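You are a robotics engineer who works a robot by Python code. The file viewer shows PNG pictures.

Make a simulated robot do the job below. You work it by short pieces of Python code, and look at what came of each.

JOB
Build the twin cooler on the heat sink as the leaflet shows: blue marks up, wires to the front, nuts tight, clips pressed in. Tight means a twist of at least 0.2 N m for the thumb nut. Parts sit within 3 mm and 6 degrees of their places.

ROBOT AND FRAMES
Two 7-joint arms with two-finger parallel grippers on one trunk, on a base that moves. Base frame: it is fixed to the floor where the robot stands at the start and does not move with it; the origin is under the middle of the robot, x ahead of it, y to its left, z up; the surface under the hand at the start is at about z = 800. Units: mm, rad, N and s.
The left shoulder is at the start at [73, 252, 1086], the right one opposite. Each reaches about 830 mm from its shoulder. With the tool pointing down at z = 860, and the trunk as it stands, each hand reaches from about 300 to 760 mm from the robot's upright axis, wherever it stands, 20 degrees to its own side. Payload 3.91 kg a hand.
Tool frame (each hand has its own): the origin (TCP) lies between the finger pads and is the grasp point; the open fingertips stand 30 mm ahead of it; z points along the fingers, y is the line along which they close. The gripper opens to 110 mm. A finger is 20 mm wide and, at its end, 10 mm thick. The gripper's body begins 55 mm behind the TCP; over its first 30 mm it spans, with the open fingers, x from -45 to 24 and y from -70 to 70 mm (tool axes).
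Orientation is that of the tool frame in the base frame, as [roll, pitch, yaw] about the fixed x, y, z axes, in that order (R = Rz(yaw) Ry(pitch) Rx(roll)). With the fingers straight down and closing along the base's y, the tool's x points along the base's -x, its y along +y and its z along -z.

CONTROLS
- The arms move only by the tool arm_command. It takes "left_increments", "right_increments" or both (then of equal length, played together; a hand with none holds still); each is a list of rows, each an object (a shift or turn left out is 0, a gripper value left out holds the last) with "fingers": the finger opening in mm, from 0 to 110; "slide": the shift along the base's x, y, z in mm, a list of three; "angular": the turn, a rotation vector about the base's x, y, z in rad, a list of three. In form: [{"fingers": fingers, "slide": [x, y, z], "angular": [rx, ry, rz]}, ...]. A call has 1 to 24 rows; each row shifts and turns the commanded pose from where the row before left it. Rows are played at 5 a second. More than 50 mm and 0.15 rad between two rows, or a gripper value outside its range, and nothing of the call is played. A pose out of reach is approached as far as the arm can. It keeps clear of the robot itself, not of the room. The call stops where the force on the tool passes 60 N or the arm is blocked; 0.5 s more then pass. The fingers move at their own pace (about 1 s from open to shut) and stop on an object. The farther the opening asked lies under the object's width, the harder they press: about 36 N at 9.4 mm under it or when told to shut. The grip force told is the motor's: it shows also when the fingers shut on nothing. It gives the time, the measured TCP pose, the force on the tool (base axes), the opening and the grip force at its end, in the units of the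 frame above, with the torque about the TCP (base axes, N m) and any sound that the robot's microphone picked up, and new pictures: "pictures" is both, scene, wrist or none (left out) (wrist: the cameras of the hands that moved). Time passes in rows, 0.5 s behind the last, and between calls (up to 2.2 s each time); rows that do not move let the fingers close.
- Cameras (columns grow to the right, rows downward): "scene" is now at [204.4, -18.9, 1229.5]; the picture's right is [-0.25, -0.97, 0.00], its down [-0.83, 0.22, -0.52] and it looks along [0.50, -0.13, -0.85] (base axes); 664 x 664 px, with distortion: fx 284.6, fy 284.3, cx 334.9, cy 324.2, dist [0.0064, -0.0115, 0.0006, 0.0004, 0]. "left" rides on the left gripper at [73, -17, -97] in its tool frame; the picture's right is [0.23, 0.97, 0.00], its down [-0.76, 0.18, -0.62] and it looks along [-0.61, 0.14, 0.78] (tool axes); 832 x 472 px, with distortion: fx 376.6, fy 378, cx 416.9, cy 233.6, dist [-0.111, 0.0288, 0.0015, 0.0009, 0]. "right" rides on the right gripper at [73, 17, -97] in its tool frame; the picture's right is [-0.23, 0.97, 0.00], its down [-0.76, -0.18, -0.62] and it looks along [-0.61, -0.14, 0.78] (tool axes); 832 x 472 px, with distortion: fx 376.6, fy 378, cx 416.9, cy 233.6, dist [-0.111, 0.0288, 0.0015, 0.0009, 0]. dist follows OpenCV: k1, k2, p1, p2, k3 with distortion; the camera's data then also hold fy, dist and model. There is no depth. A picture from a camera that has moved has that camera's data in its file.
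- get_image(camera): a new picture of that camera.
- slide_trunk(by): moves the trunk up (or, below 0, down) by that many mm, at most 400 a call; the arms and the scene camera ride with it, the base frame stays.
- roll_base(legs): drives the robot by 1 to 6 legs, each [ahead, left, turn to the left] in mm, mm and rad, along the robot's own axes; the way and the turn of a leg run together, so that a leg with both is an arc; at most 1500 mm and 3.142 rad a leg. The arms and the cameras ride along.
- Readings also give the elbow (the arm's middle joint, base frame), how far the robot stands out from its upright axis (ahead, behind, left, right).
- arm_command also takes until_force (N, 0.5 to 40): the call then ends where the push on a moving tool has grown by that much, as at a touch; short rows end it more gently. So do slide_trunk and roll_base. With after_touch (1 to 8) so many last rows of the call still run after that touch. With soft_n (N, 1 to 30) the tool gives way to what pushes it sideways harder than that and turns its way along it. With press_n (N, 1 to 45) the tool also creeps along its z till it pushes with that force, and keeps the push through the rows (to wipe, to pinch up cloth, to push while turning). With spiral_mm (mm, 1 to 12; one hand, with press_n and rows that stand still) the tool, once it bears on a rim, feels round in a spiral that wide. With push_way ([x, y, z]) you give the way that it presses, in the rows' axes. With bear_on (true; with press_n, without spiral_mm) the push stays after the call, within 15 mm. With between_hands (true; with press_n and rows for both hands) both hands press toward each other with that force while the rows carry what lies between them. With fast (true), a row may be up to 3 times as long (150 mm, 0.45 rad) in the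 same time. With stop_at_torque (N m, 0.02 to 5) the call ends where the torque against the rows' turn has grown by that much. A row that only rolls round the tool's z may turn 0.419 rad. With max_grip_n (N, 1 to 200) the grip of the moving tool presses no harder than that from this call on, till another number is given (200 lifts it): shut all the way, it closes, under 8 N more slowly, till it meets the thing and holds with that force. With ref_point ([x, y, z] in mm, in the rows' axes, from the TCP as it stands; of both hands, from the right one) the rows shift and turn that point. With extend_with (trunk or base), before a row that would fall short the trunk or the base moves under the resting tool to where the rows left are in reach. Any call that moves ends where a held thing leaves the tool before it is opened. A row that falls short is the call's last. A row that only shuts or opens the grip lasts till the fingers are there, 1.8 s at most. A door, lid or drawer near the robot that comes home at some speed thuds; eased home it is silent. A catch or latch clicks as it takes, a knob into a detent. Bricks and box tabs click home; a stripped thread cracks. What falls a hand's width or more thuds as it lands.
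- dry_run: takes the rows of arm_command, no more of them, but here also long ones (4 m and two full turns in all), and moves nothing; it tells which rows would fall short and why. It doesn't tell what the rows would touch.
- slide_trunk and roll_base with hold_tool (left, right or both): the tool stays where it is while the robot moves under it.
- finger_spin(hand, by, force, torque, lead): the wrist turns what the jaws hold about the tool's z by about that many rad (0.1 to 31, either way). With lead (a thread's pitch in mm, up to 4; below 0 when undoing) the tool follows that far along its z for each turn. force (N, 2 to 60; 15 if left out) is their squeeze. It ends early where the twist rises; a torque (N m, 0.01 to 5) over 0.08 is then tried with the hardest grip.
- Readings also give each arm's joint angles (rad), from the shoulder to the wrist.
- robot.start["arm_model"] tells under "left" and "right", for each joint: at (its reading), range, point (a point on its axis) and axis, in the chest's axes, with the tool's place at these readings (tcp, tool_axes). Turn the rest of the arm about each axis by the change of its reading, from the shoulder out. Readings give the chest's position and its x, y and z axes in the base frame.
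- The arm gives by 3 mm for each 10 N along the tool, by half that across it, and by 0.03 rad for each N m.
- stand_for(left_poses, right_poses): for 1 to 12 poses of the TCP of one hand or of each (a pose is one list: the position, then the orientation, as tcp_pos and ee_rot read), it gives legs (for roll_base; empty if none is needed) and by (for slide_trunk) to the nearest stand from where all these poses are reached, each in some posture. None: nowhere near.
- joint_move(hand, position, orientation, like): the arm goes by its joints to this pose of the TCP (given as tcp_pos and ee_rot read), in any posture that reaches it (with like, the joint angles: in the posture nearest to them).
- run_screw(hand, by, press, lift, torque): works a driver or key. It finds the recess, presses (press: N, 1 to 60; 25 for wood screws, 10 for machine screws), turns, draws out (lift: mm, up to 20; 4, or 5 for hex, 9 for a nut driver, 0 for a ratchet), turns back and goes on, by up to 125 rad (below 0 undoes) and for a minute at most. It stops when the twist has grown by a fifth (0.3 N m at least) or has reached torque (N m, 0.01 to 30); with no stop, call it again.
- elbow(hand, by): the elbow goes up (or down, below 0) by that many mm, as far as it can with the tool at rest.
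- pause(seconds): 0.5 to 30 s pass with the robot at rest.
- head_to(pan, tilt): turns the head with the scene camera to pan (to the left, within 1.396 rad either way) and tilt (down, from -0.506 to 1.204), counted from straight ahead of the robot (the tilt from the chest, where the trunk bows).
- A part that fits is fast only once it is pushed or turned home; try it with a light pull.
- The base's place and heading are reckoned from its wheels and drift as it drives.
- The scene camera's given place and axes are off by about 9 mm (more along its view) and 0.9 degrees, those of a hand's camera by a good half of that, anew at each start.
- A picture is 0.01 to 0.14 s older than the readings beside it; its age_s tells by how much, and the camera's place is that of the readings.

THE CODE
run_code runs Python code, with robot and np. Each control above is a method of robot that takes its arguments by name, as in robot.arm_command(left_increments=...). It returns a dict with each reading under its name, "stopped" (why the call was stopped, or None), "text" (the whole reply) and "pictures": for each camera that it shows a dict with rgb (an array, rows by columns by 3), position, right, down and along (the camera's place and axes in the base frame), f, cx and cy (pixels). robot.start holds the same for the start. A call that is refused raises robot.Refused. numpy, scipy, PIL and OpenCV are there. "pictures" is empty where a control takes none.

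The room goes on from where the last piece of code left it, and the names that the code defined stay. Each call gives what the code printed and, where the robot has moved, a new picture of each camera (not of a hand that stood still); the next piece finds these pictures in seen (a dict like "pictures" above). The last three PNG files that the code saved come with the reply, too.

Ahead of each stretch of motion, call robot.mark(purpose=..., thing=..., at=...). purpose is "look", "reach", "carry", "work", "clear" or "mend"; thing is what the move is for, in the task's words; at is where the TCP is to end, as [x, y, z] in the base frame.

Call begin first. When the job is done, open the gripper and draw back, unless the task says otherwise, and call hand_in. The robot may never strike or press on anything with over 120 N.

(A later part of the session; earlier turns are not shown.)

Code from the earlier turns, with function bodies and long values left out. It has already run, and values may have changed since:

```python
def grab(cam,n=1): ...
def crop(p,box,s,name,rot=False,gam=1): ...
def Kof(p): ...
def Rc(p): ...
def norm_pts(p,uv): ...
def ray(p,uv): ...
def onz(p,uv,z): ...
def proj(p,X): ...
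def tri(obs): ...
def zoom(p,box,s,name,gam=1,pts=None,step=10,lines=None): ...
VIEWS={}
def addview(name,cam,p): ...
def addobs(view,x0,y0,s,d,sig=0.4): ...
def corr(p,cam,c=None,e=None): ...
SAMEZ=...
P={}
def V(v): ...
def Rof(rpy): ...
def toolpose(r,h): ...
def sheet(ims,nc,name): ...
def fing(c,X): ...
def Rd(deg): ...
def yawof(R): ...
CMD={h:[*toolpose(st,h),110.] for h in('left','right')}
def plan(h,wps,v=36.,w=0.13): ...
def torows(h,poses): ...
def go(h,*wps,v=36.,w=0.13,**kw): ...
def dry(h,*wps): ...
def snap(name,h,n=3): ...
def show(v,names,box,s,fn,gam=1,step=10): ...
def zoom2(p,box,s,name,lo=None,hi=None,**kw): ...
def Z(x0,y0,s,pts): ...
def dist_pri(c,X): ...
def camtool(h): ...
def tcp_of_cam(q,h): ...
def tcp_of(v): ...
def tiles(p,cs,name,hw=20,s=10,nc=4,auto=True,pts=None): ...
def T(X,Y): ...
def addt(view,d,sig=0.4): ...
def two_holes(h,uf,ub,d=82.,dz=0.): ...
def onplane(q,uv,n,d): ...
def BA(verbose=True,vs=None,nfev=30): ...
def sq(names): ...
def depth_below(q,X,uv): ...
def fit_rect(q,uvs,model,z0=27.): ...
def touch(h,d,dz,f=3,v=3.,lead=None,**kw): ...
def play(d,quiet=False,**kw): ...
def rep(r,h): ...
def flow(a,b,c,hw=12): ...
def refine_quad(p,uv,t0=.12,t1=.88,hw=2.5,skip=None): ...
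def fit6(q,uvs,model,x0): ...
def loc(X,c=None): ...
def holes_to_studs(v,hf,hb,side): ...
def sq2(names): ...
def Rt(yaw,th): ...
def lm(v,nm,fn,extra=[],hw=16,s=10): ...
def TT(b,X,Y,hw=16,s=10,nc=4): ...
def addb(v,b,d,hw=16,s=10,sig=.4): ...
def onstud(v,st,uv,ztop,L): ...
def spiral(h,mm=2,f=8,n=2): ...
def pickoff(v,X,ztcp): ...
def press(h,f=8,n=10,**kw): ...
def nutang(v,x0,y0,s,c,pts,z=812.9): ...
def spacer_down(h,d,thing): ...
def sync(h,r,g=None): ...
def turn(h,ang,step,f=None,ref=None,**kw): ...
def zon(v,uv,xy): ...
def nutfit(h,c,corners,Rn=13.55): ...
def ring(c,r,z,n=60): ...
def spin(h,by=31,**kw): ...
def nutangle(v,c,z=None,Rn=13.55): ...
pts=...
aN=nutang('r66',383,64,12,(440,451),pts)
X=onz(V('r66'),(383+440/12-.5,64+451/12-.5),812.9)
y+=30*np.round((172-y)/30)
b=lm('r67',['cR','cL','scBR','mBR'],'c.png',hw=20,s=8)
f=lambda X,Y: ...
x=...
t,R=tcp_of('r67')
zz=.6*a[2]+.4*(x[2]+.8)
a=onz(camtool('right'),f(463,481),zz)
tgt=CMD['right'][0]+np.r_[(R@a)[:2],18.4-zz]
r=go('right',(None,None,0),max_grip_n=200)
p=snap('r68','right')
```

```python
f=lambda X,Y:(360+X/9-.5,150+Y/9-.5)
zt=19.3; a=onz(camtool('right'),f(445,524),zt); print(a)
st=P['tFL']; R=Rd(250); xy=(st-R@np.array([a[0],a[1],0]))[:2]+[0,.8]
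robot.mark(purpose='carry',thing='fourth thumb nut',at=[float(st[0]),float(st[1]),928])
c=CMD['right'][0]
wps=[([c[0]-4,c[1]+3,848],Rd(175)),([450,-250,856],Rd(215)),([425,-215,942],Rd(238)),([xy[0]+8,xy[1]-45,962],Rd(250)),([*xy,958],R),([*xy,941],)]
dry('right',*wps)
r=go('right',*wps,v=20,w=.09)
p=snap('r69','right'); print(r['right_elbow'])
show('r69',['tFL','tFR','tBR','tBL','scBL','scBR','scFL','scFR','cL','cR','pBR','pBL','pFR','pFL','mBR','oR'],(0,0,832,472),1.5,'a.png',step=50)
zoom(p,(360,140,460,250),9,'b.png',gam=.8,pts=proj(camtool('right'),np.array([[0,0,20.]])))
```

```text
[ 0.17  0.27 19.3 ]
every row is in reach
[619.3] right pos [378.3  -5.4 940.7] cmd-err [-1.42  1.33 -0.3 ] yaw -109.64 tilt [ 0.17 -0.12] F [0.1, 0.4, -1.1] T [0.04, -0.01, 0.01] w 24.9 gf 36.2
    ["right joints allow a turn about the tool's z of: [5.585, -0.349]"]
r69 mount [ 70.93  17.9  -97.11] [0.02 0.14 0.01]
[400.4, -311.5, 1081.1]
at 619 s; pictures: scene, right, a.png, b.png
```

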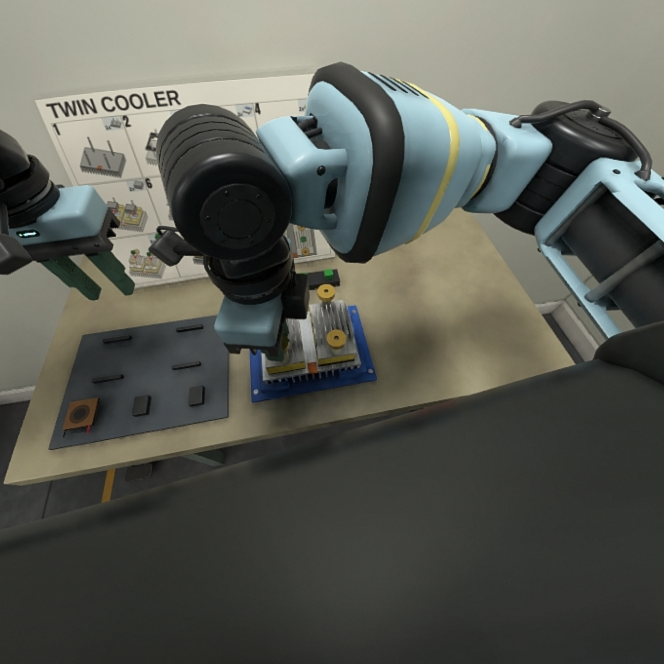

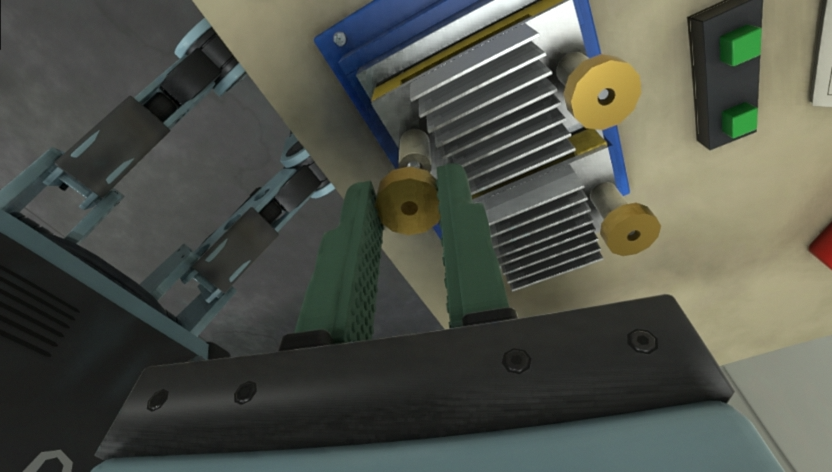

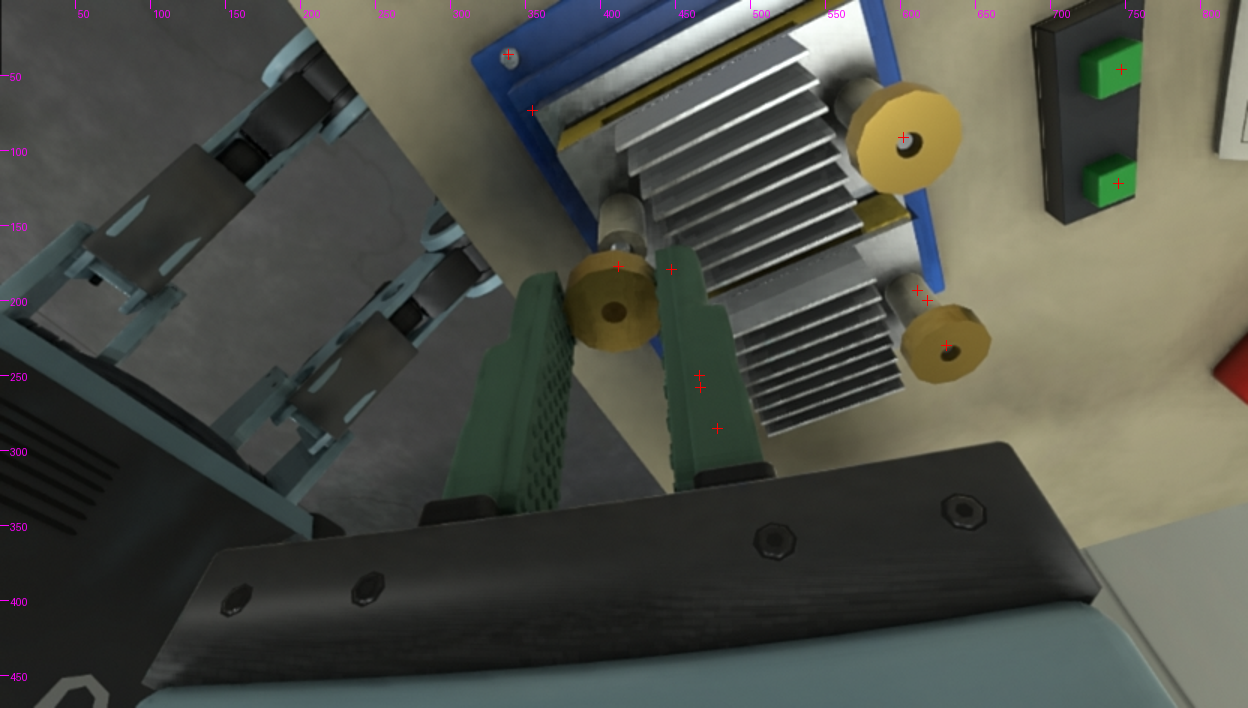

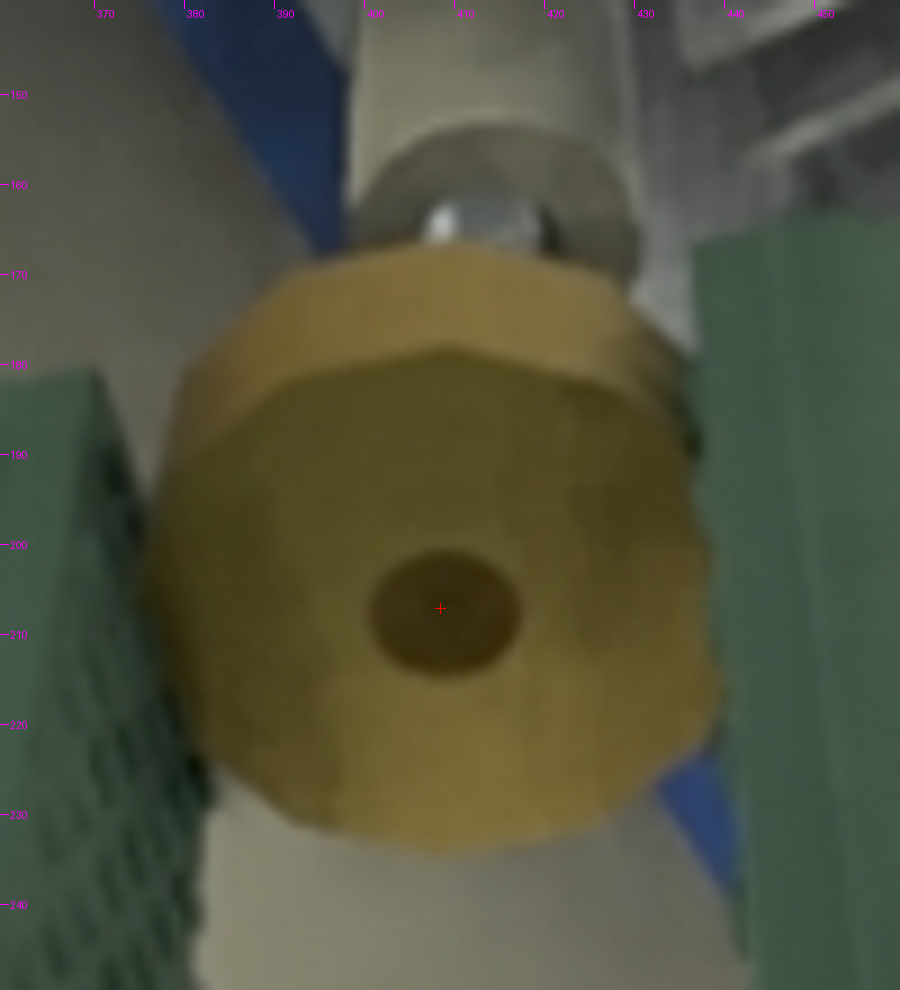

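```python
b=lm('r69',['tBL','tBR','scFL','pFL','cL','cR'],'a.png',hw=20,s=8)
```

```text
at 619 s; pictures: a.png
```

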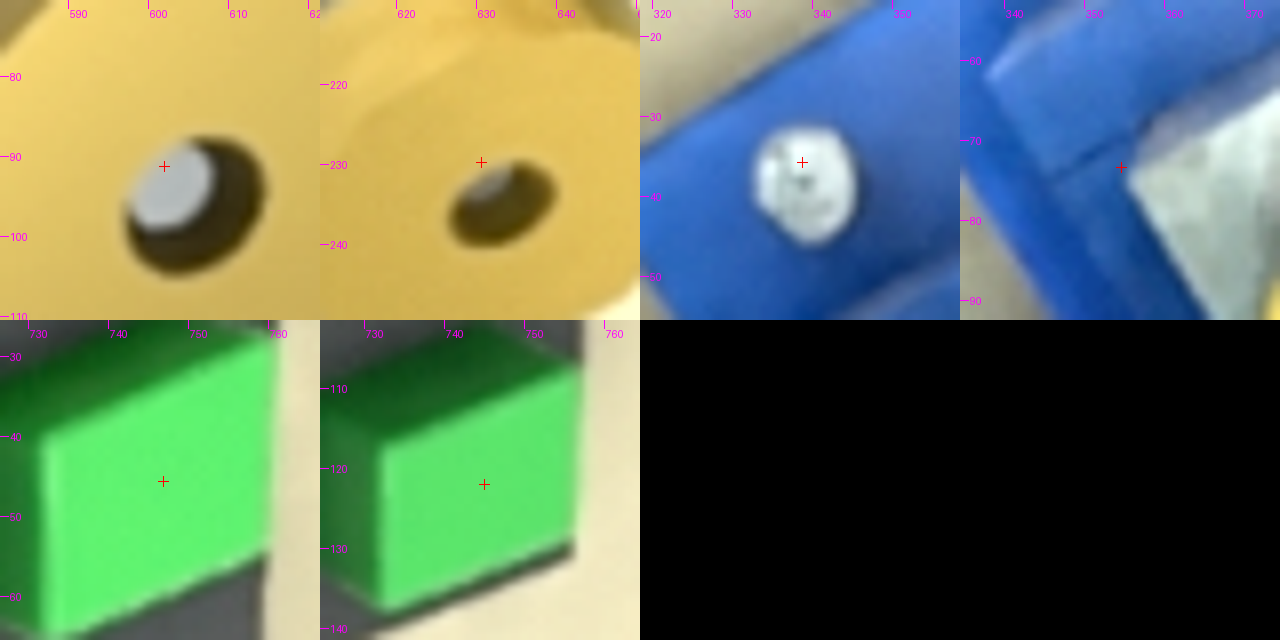

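```python
addb('r69',b,{'tBL':(169,183),'scFL':(806,184),'pFL':(1127,179),'cL':(161,493),'cR':(482,492)},20,8,sig=.5); BA(False)
f=lambda X,Y:(360+X/9-.5,140+Y/9-.5)
uvn=f(446,613); zt=19.4
d=onstud('r69','tFL',uvn,zt,12.4)
q=V('r69'); zoom(q,(380,115,440,175),14,'a.png',gam=.8,lines=[proj(q,ring(P['tFL'],7.5,890)),proj(q,ring(P['tFL'],3,890)),proj(q,ring(P['tFL'],7.5,865))])
```

```text
cost 273.0 rms 0.31 big: [('l0', 'sC', array([-0.6, -1.4])), ('l12', 'tFL', array([0.8, 1.4])), ('l12', 'pFL', array([1.2, 0.3])), ('l13', 'tFL', array([0. , 1.3])), ('r4', 'sC', array([1.4, 0.4])), ('r8', 'B1b', array([1.4, 0. ])), ('r8', 'B1c', array([-1.3,  0.9])), ('r10', 'sB', array([0.3, 1.9])), ('r10', 'mBR', array([-1.4,  0.1])), ('r16', 'nB', array([-1.2,  0.8]))] GP [ 0.83  9.8  29.37] [0.11 0.07 0.45] fing rms 0.57
left mount [ 71.   -11.72 -97.6 ] [ 0.33 -0.33  0.23] sd [0.12 0.28 0.32]
right mount [ 81.47  21.37 -99.5 ] [-0.47  0.38 -0.12] sd [0.14 0.3  0.35]
tcp [378.42  -7.03 940.19] yaw -109.69 tilt [0.25 0.03] cmd [379.72  -6.73 941.  ] top in tool [ 0.17  0.3  19.4 ] d [ 1.12 -0.53 -8.57]
at 619 s; pictures: a.png
```

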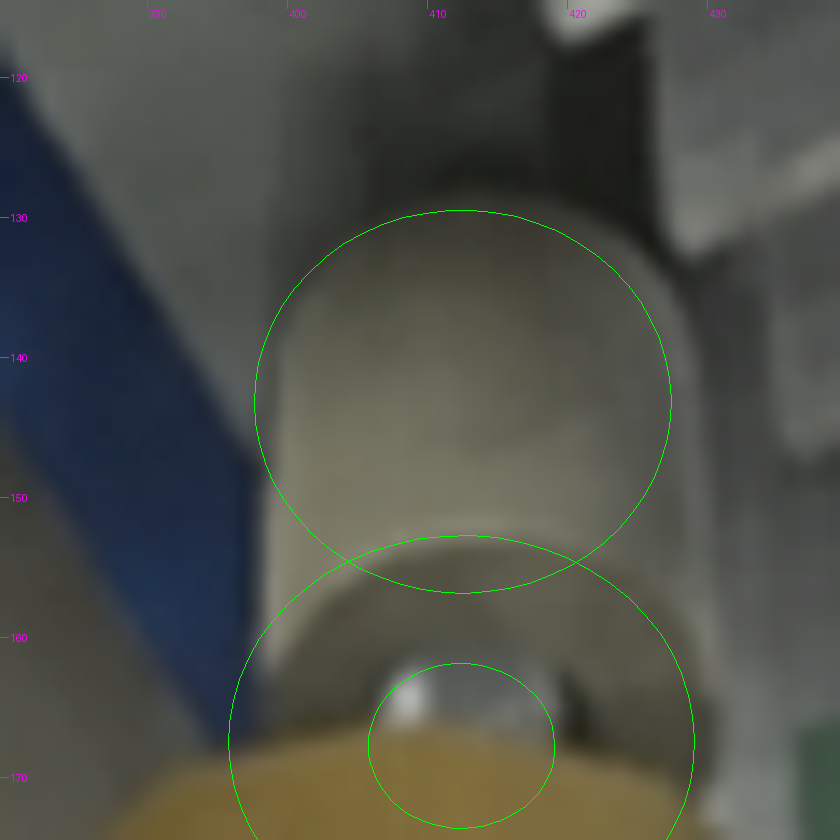

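```python
r=touch('right',[1.3,-.6],19,f=3,v=5,lead=4)
if r['stopped']:
    robot.mark(purpose='work',thing='fourth thumb nut',at=[380,-7.4,922])
    r=turn('right',5.35,.24,f=5,stop_at_torque=.15)
    p=snap('r70','right'); print(tcp_of('r70')[0],r['right_elbow'])
    zoom(p,(340,110,480,250),6,'b.png',gam=.8)
```

```text
[620.6] right pos [380.3  -7.7 933.8] cmd-err [-0.72 -0.37 11.8 ] yaw -109.64 tilt [ 0.17 -0.12] F [-0.3, -0.2, -0.7] T [-0.01, -0.01, -0.02] w 23.9 gf 36.6
    ["right joints allow a turn about the tool's z of: [5.585, -0.349]", "stopped in row 4 (right hand): the force on the tool changed by as much as was asked; the commanded pose now lies on the row's line, as far along as the tool got"]
[625.7] right pos [379.4  -7.3 927.3] cmd-err [-1.62  0.03 -6.5 ] yaw -56.81 tilt [-0.25  0.11] F [-3.3, 0.7, 5.7] T [-0.03, 0.05, 0.04] w 23.9 gf 35.7
    ["right joints allow a turn about the tool's z of: [0.175, -5.585]"]
r70 mount [ 73.45  16.83 -95.65] [-0.13  0.08 -0.27]
[379.72  -7.08 925.52] [397.7, -305.6, 1040.4]
at 626 s; pictures: scene, right, b.png
```

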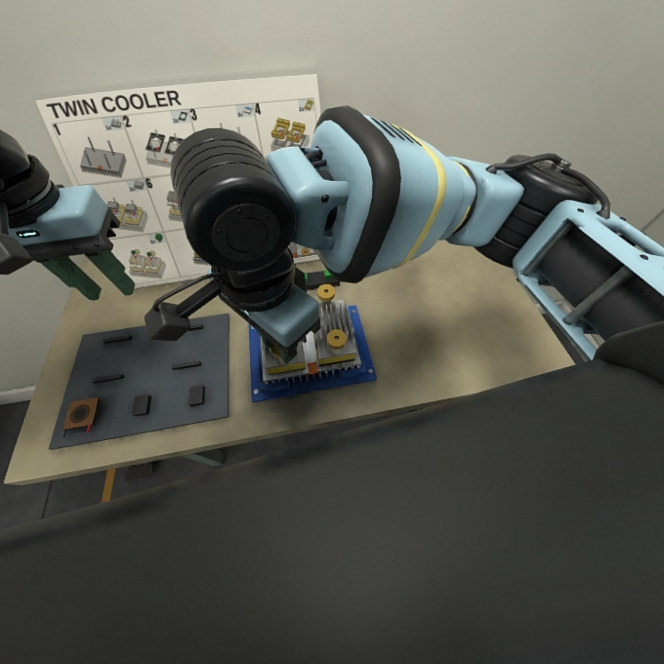

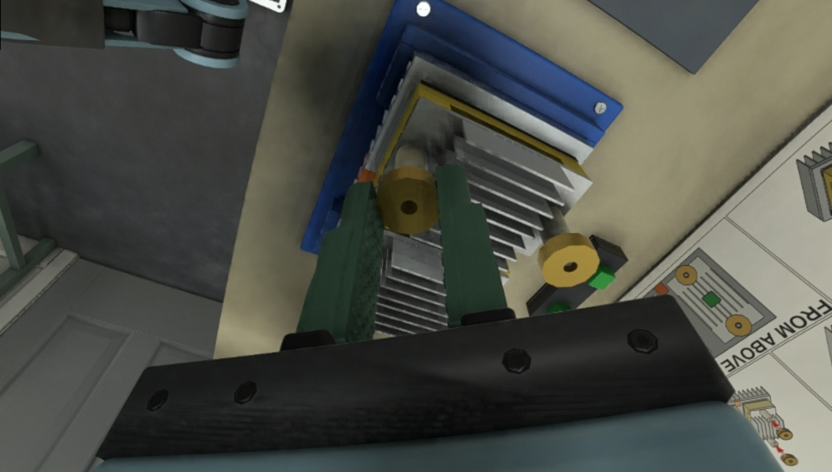

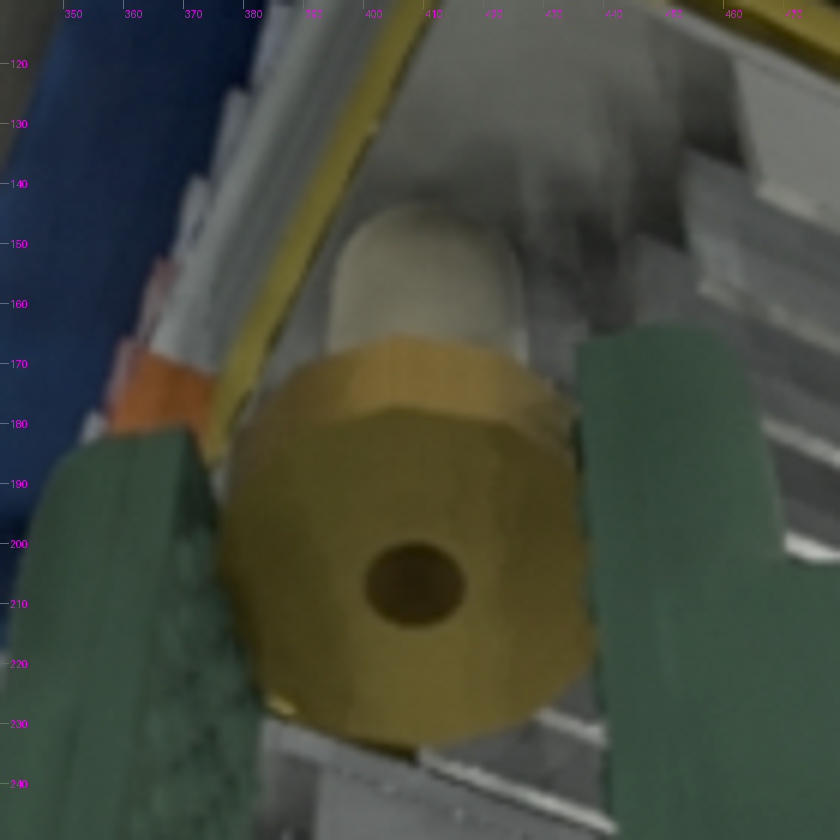

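```python
def spin(h,by=31,force=22):
    r=robot.finger_spin(hand=h,by=by,force=force,torque=0.3,lead=1.0); rep(r,h); sync(h,r,float(r[h+'_gripper_width'])); return r
r=spin('right')
p=snap('r71','right'); print(tcp_of('r71')[0],r['right_elbow'])
zoom(p,(340,110,480,250),6,'a.png',gam=.7,pts=proj(camtool('right'),np.array([[0,0,20.]])))
```

```text
[690.8] right pos [379.3  -7.4 923.8] cmd-err [-0.1 -0.1 -3.5] yaw -47.25 tilt [-0.04 -0.43] F [0.5, -0.9, 0.6] T [0.0, 0.02, -0.03] w 38.1 gf 0.1
    ['fingers rolled: 18.675', 'strokes: 7']
r71 mount [ 72.39  17.26 -97.36] [-0.09  0.14 -0.11]
[380.33  -7.68 923.66] [388.2, -287.8, 989.6]
at 691 s; pictures: scene, right, a.png
```

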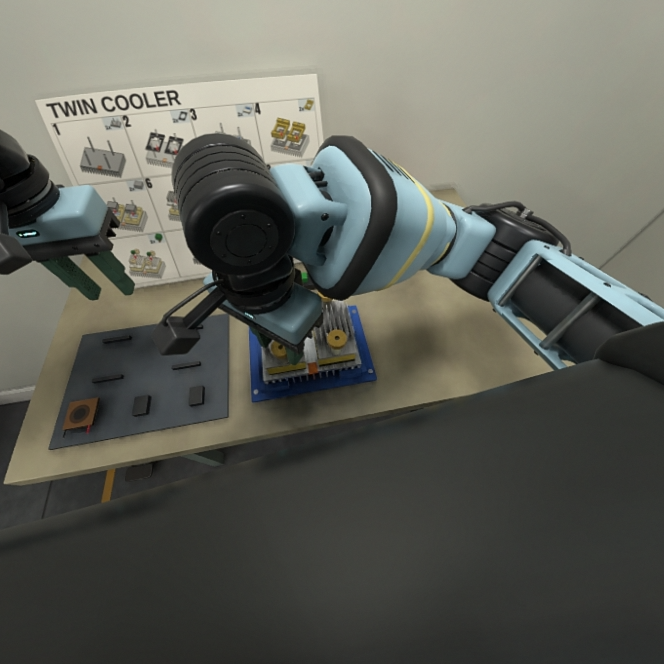

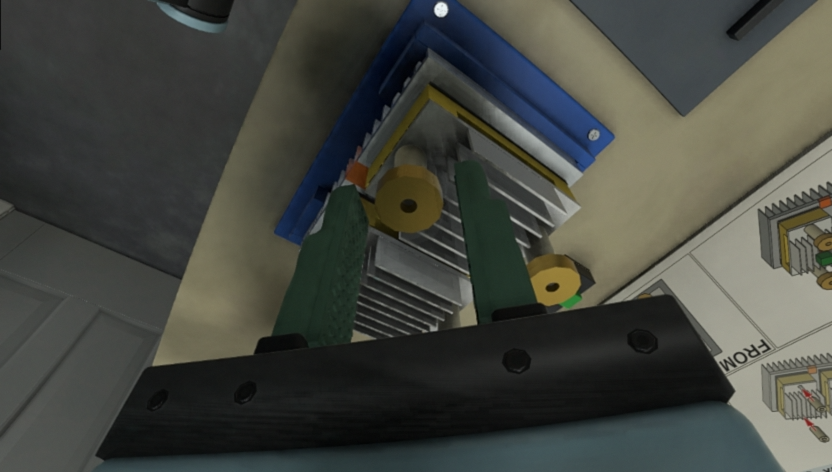

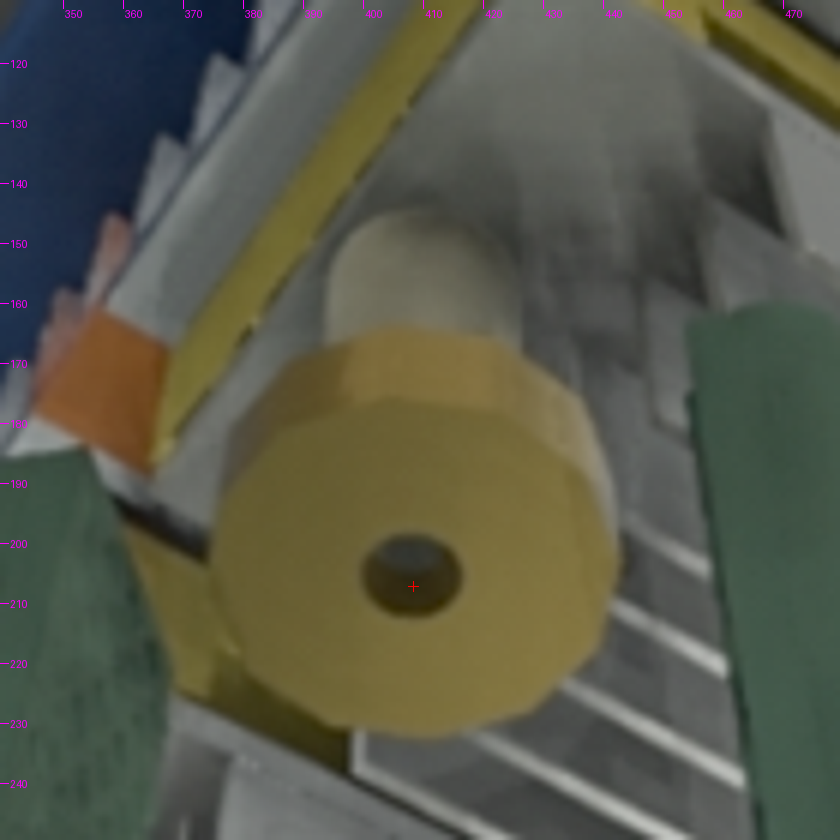

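```python
r=spin('right',9)
p=snap('r72','right'); print(tcp_of('r72')[0],r['right_elbow'])
zoom(p,(340,110,480,250),6,'a.png',gam=.7,pts=proj(camtool('right'),np.array([[0,0,20.]])))
```

```text
[713.1] right pos [379.2  -7.2 923.3] cmd-err [-0.1  0.2 -0.5] yaw 34.01 tilt [ 0.23 -0.03] F [0.3, 0.6, 0.3] T [0.0, 0.0, -0.02] w 38.5 gf 0.1
    ['fingers rolled: 2.688', 'strokes: 3', 'stopped: the twist at the wrist rose to the torque asked for']
r72 mount [ 72.78  17.69 -95.76] [-0.02  0.06  0.03]
[379.32  -6.28 921.68] [389.6, -295.8, 995.2]
at 713 s; pictures: scene, right, a.png
```

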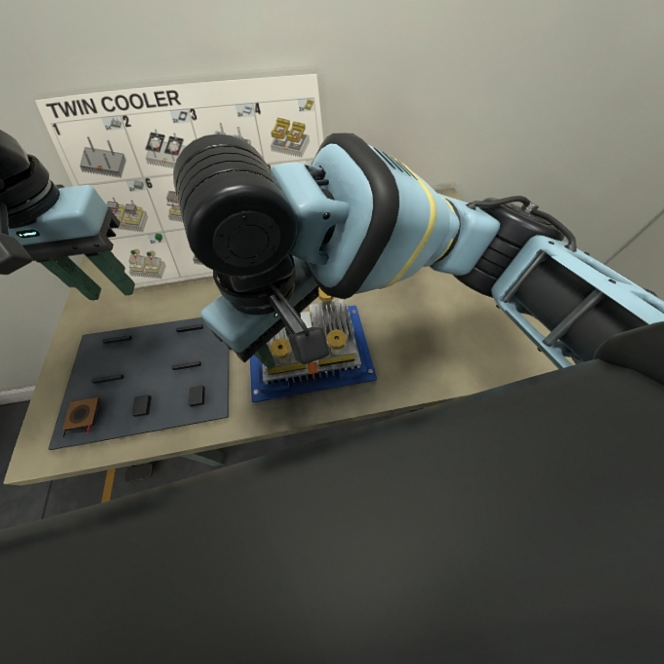

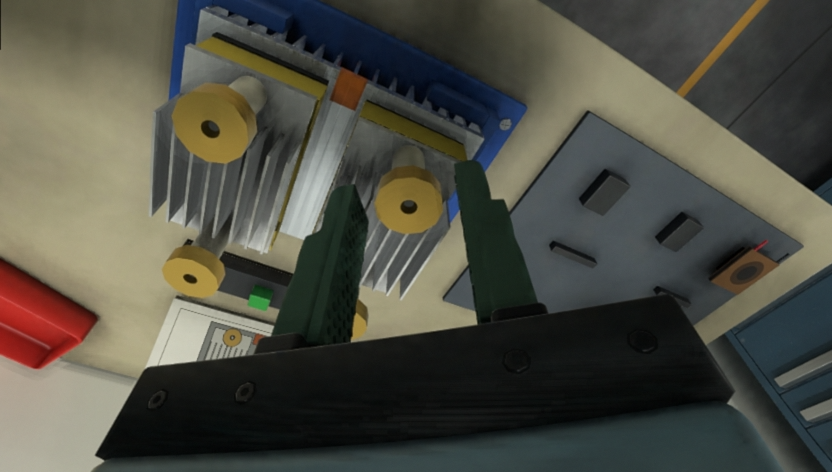

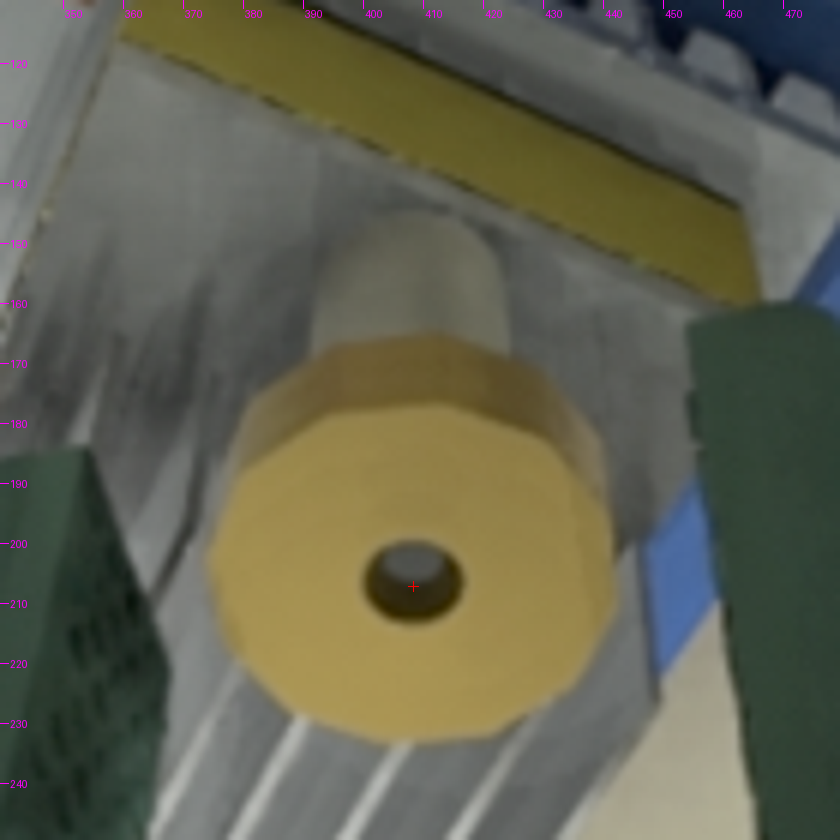

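```python
def leafview(v,fn,s=5.,box=None):
    import cv2
    q=V(v); return q
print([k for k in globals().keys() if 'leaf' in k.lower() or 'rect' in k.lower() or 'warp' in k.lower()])
zoom(VIEWS['r31'][1],(760,190,832,340),7,'a.png',gam=.9)
zoom(VIEWS['l38'][1],(640,60,832,260),5,'b.png',gam=.9)
zoom(VIEWS['l26'][1],(0,0,832,472),1.5,'c.png',step=50)
```

```text
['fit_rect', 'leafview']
at 713 s; pictures: a.png, b.png, c.png
```

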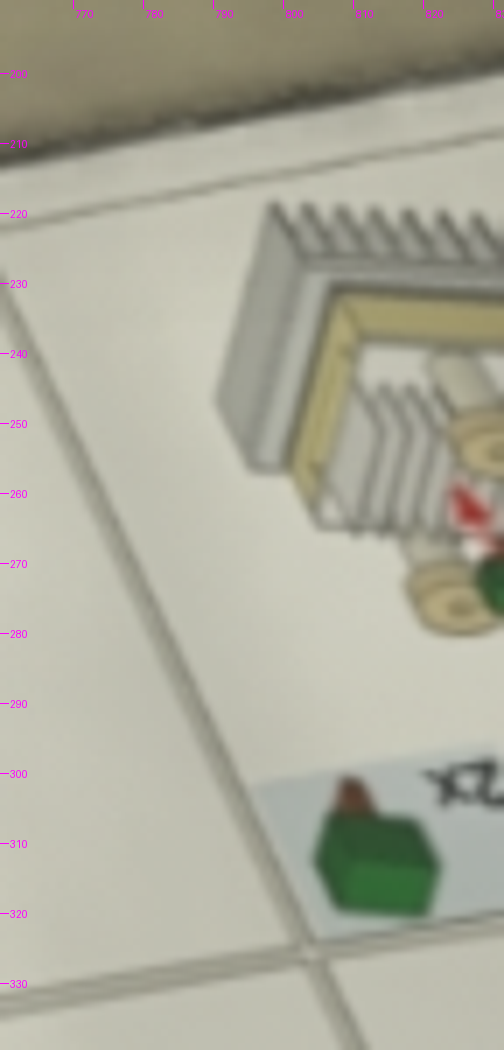

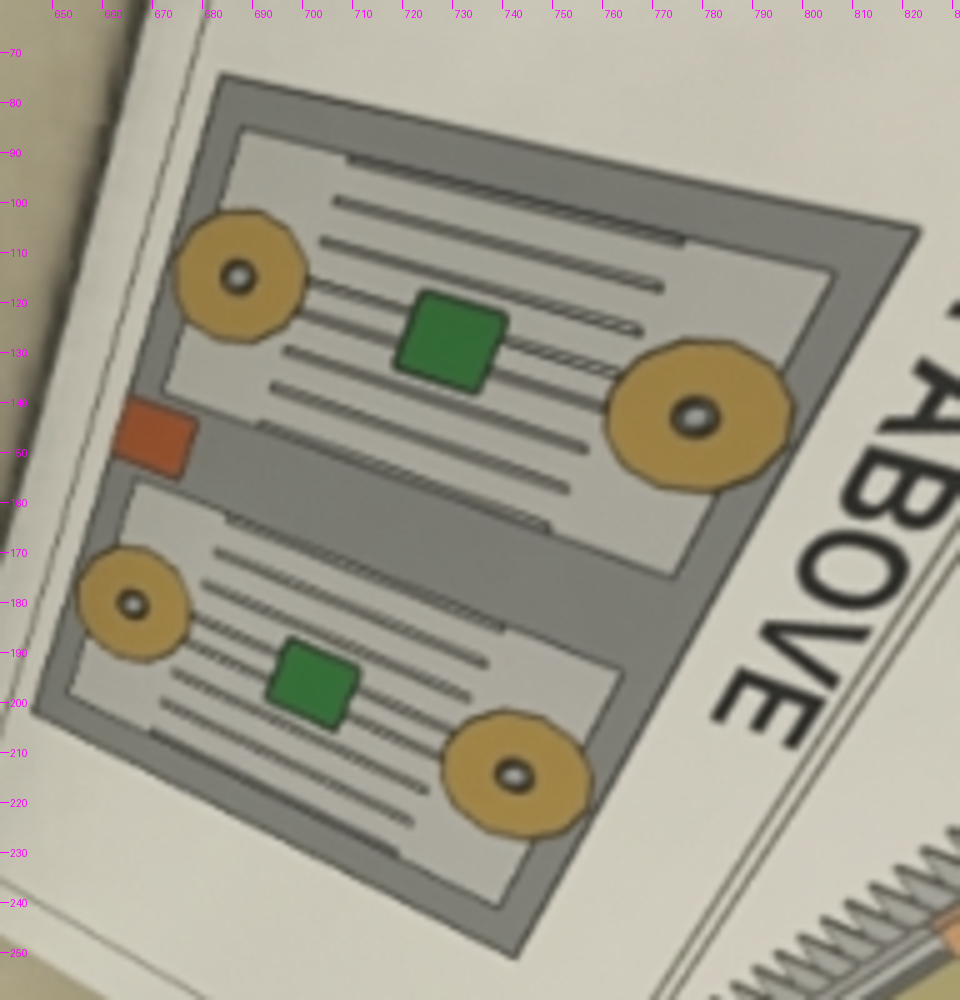

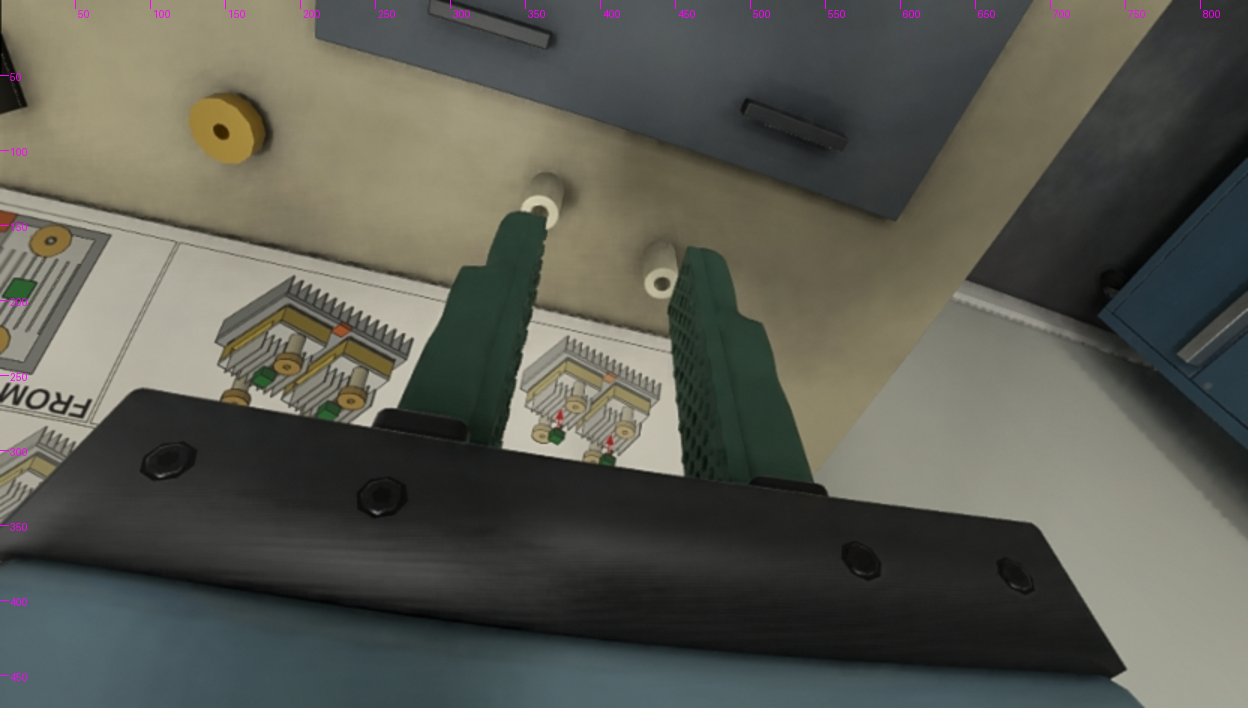

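```python
Xc=tri([(V('r31'),(813.5,314)),(V('r38'),(769,367)),(V('r25'),(793,339)),(V('r58'),(792,366))])[0]; print(Xc)
import cv2
cand=[]
for v,(cam,p) in VIEWS.items():
    q=V(v); dd=Xc-q['position']
    if dd@np.array(q['along'])<=0: continue
    u=proj(q,Xc[None])[0]; H,W=p['rgb'].shape[:2]
    cosang=dd@np.array(q['along'])/np.linalg.norm(dd)
    if 8<u[0]<W-8 and 8<u[1]<H-8 and cosang>.5:
        px=p['rgb'][int(u[1]),int(u[0])].astype(int)
        if px[1]>px[0]+15 and px[1]>px[2]+15: cand.append((round(np.linalg.norm(dd)),v,np.round(u)))
cand.sort(key=lambda x:x[0]); print(cand)
ims=[]
for dist,v,u in cand[:8]:
    u=u.astype(int); hw=22
    im=zoom(VIEWS[v][1],(u[0]-hw,u[1]-hw,u[0]+hw,u[1]+hw),7,None,gam=.8,step=100)
    ims.append(im if VIEWS[v][0]=='scene' else im.rotate(180))
sheet(ims,4,'a.png')
zoom(VIEWS['l35'][1],(70,120,270,290),6,None,gam=.8,step=1000).rotate(-90,expand=True).save('b.png')
```

```text
[666.95 164.11 883.75]
[(375, 'r10', array([729., 404.])), (400, 'r58', array([790., 367.])), (404, 'r31', array([815., 312.])), (420, 'l0', array([394., 238.])), (421, 'r26', array([824., 376.])), (423, 'r15', array([815., 368.])), (427, 'r14', array([796., 339.])), (430, 'r25', array([794., 339.])), (431, 'r6', array([789., 343.])), (431, 'r28', array([794., 346.])), (450, 'r41', array([809., 418.])), (455, 'r39', array([790., 392.])), (455, 'r40', array([790., 392.])), (463, 'r38', array([769., 367.])), (618, 's0', array([158., 235.])), (619, 's3', array([159., 236.])), (620, 's1', array([160., 236.])), (620, 's5', array([159., 236.])), (623, 's2', array([160., 237.]))]
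at 713 s; pictures: a.png, b.png
```

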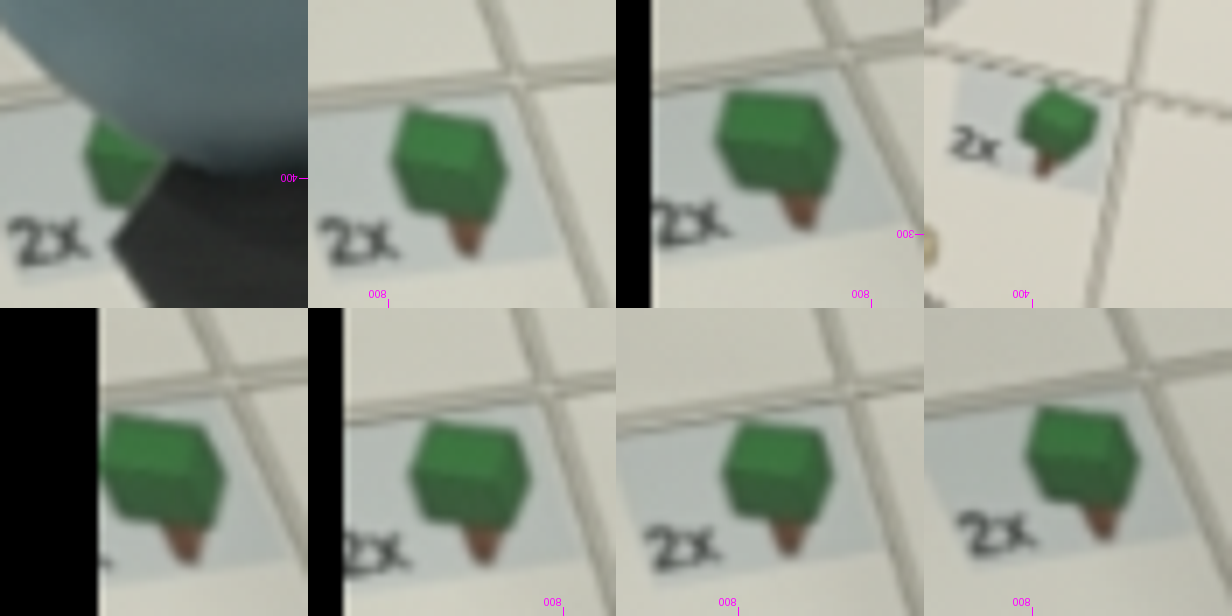

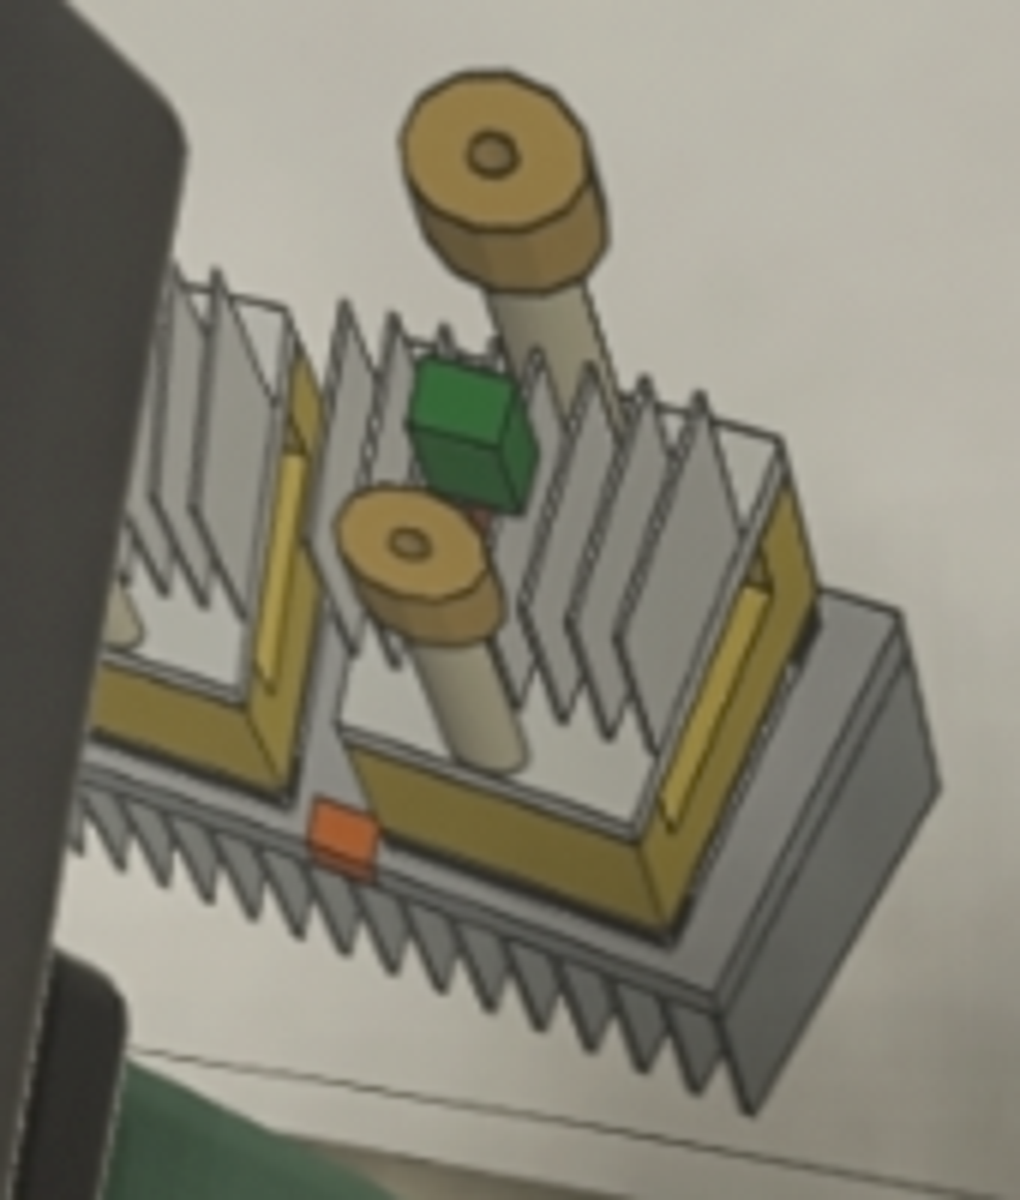

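```python
zoom(VIEWS['r30'][1],(535,185,765,305),5.4,'a.png',gam=.6)
```

```text
at 713 s; pictures: a.png
```

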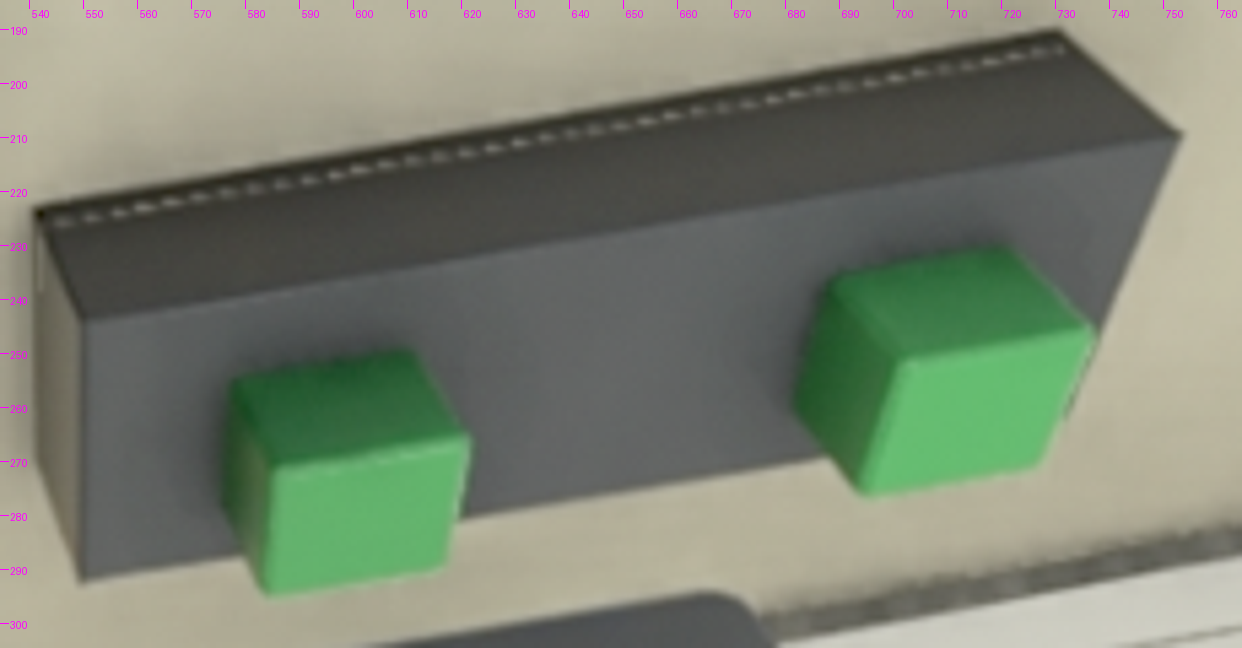

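```python
q=V('r30'); f=lambda X,Y:(535+X/5.4-.5,185+Y/5.4-.5)
for tp,bt in (((274,463),(232,380)),((470,433),(412,348)),((903,357),(828,278)),((1094,324),(1006,245))):
    print(depth_below(q,onz(q,f(*tp),827.4),f(*bt)))
for bt,tp in (((33,208),(84,321)),((1058,29),(1186,133))):
    X0=onz(q,f(*bt),800.6); zs=np.arange(805,825,.1); u=proj(q,np.c_[np.tile(X0[:2],(len(zs),1)),zs]); print(X0,zs[np.argmin(np.linalg.norm(u-f(*tp),axis=1))])
print(P['cL'],P['cR'],CMD['right'][0],yawof(CMD['right'][1]))
```

```text
9.700000000000003
10.400000000000006
10.100000000000001
10.5
[ 539.24 -139.23  800.6 ] 815.7000000000024
[546.49 -50.61 800.6 ] 816.3000000000026
[561.26 -70.59 827.17] [ 557.1  -120.4   827.16] [379.2  -7.2 923.3] 34.01035380066624
at 713 s; pictures: none, as the robot has not moved
```

```python
c=CMD['right'][0].copy(); cR=P['cR']; xy=cR[:2]+[0,.5]
wps=[([c[0],c[1],952],),([505,-85,950],Rd(4),32),([xy[0]-3,xy[1]+2,912],Rd(-4.7)),([*xy,897],),([*xy,878],)]
dry('right',*wps,([*xy,847],))
robot.mark(purpose='clear',thing='fourth thumb nut',at=[379,-7,952])
robot.mark(purpose='reach',thing='first clip',at=[float(cR[0]),float(cR[1]),847.7])
r=go('right',*wps,v=34,w=.13)
p=snap('r73','right'); print(r['right_elbow'])
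zoom(p,(340,110,580,230),5,'b.png',gam=.7,pts=proj(V('r73'),np.array([P['cR'],P['cL']])))
s=snap('s6','scene'); zoom(s,(240,270,400,410),7,'a.png')
```

```text
every row is in reach
[715.8] right pos [ 557.7 -119.   879. ] cmd-err [0.6 0.9 1. ] yaw -4.45 tilt [-0.06 -0.09] F [-0.7, 0.4, -0.4] T [0.01, 0.01, 0.04] w 32.3 gf 0.0
    ["right joints allow a turn about the tool's z of: [1.92, -4.014]"]
r73 mount [ 73.03  16.75 -95.85] [-0.09  0.21  0.07]
[383.7, -373.3, 1055.4]
at 716 s; pictures: scene, right, b.png, a.png
```

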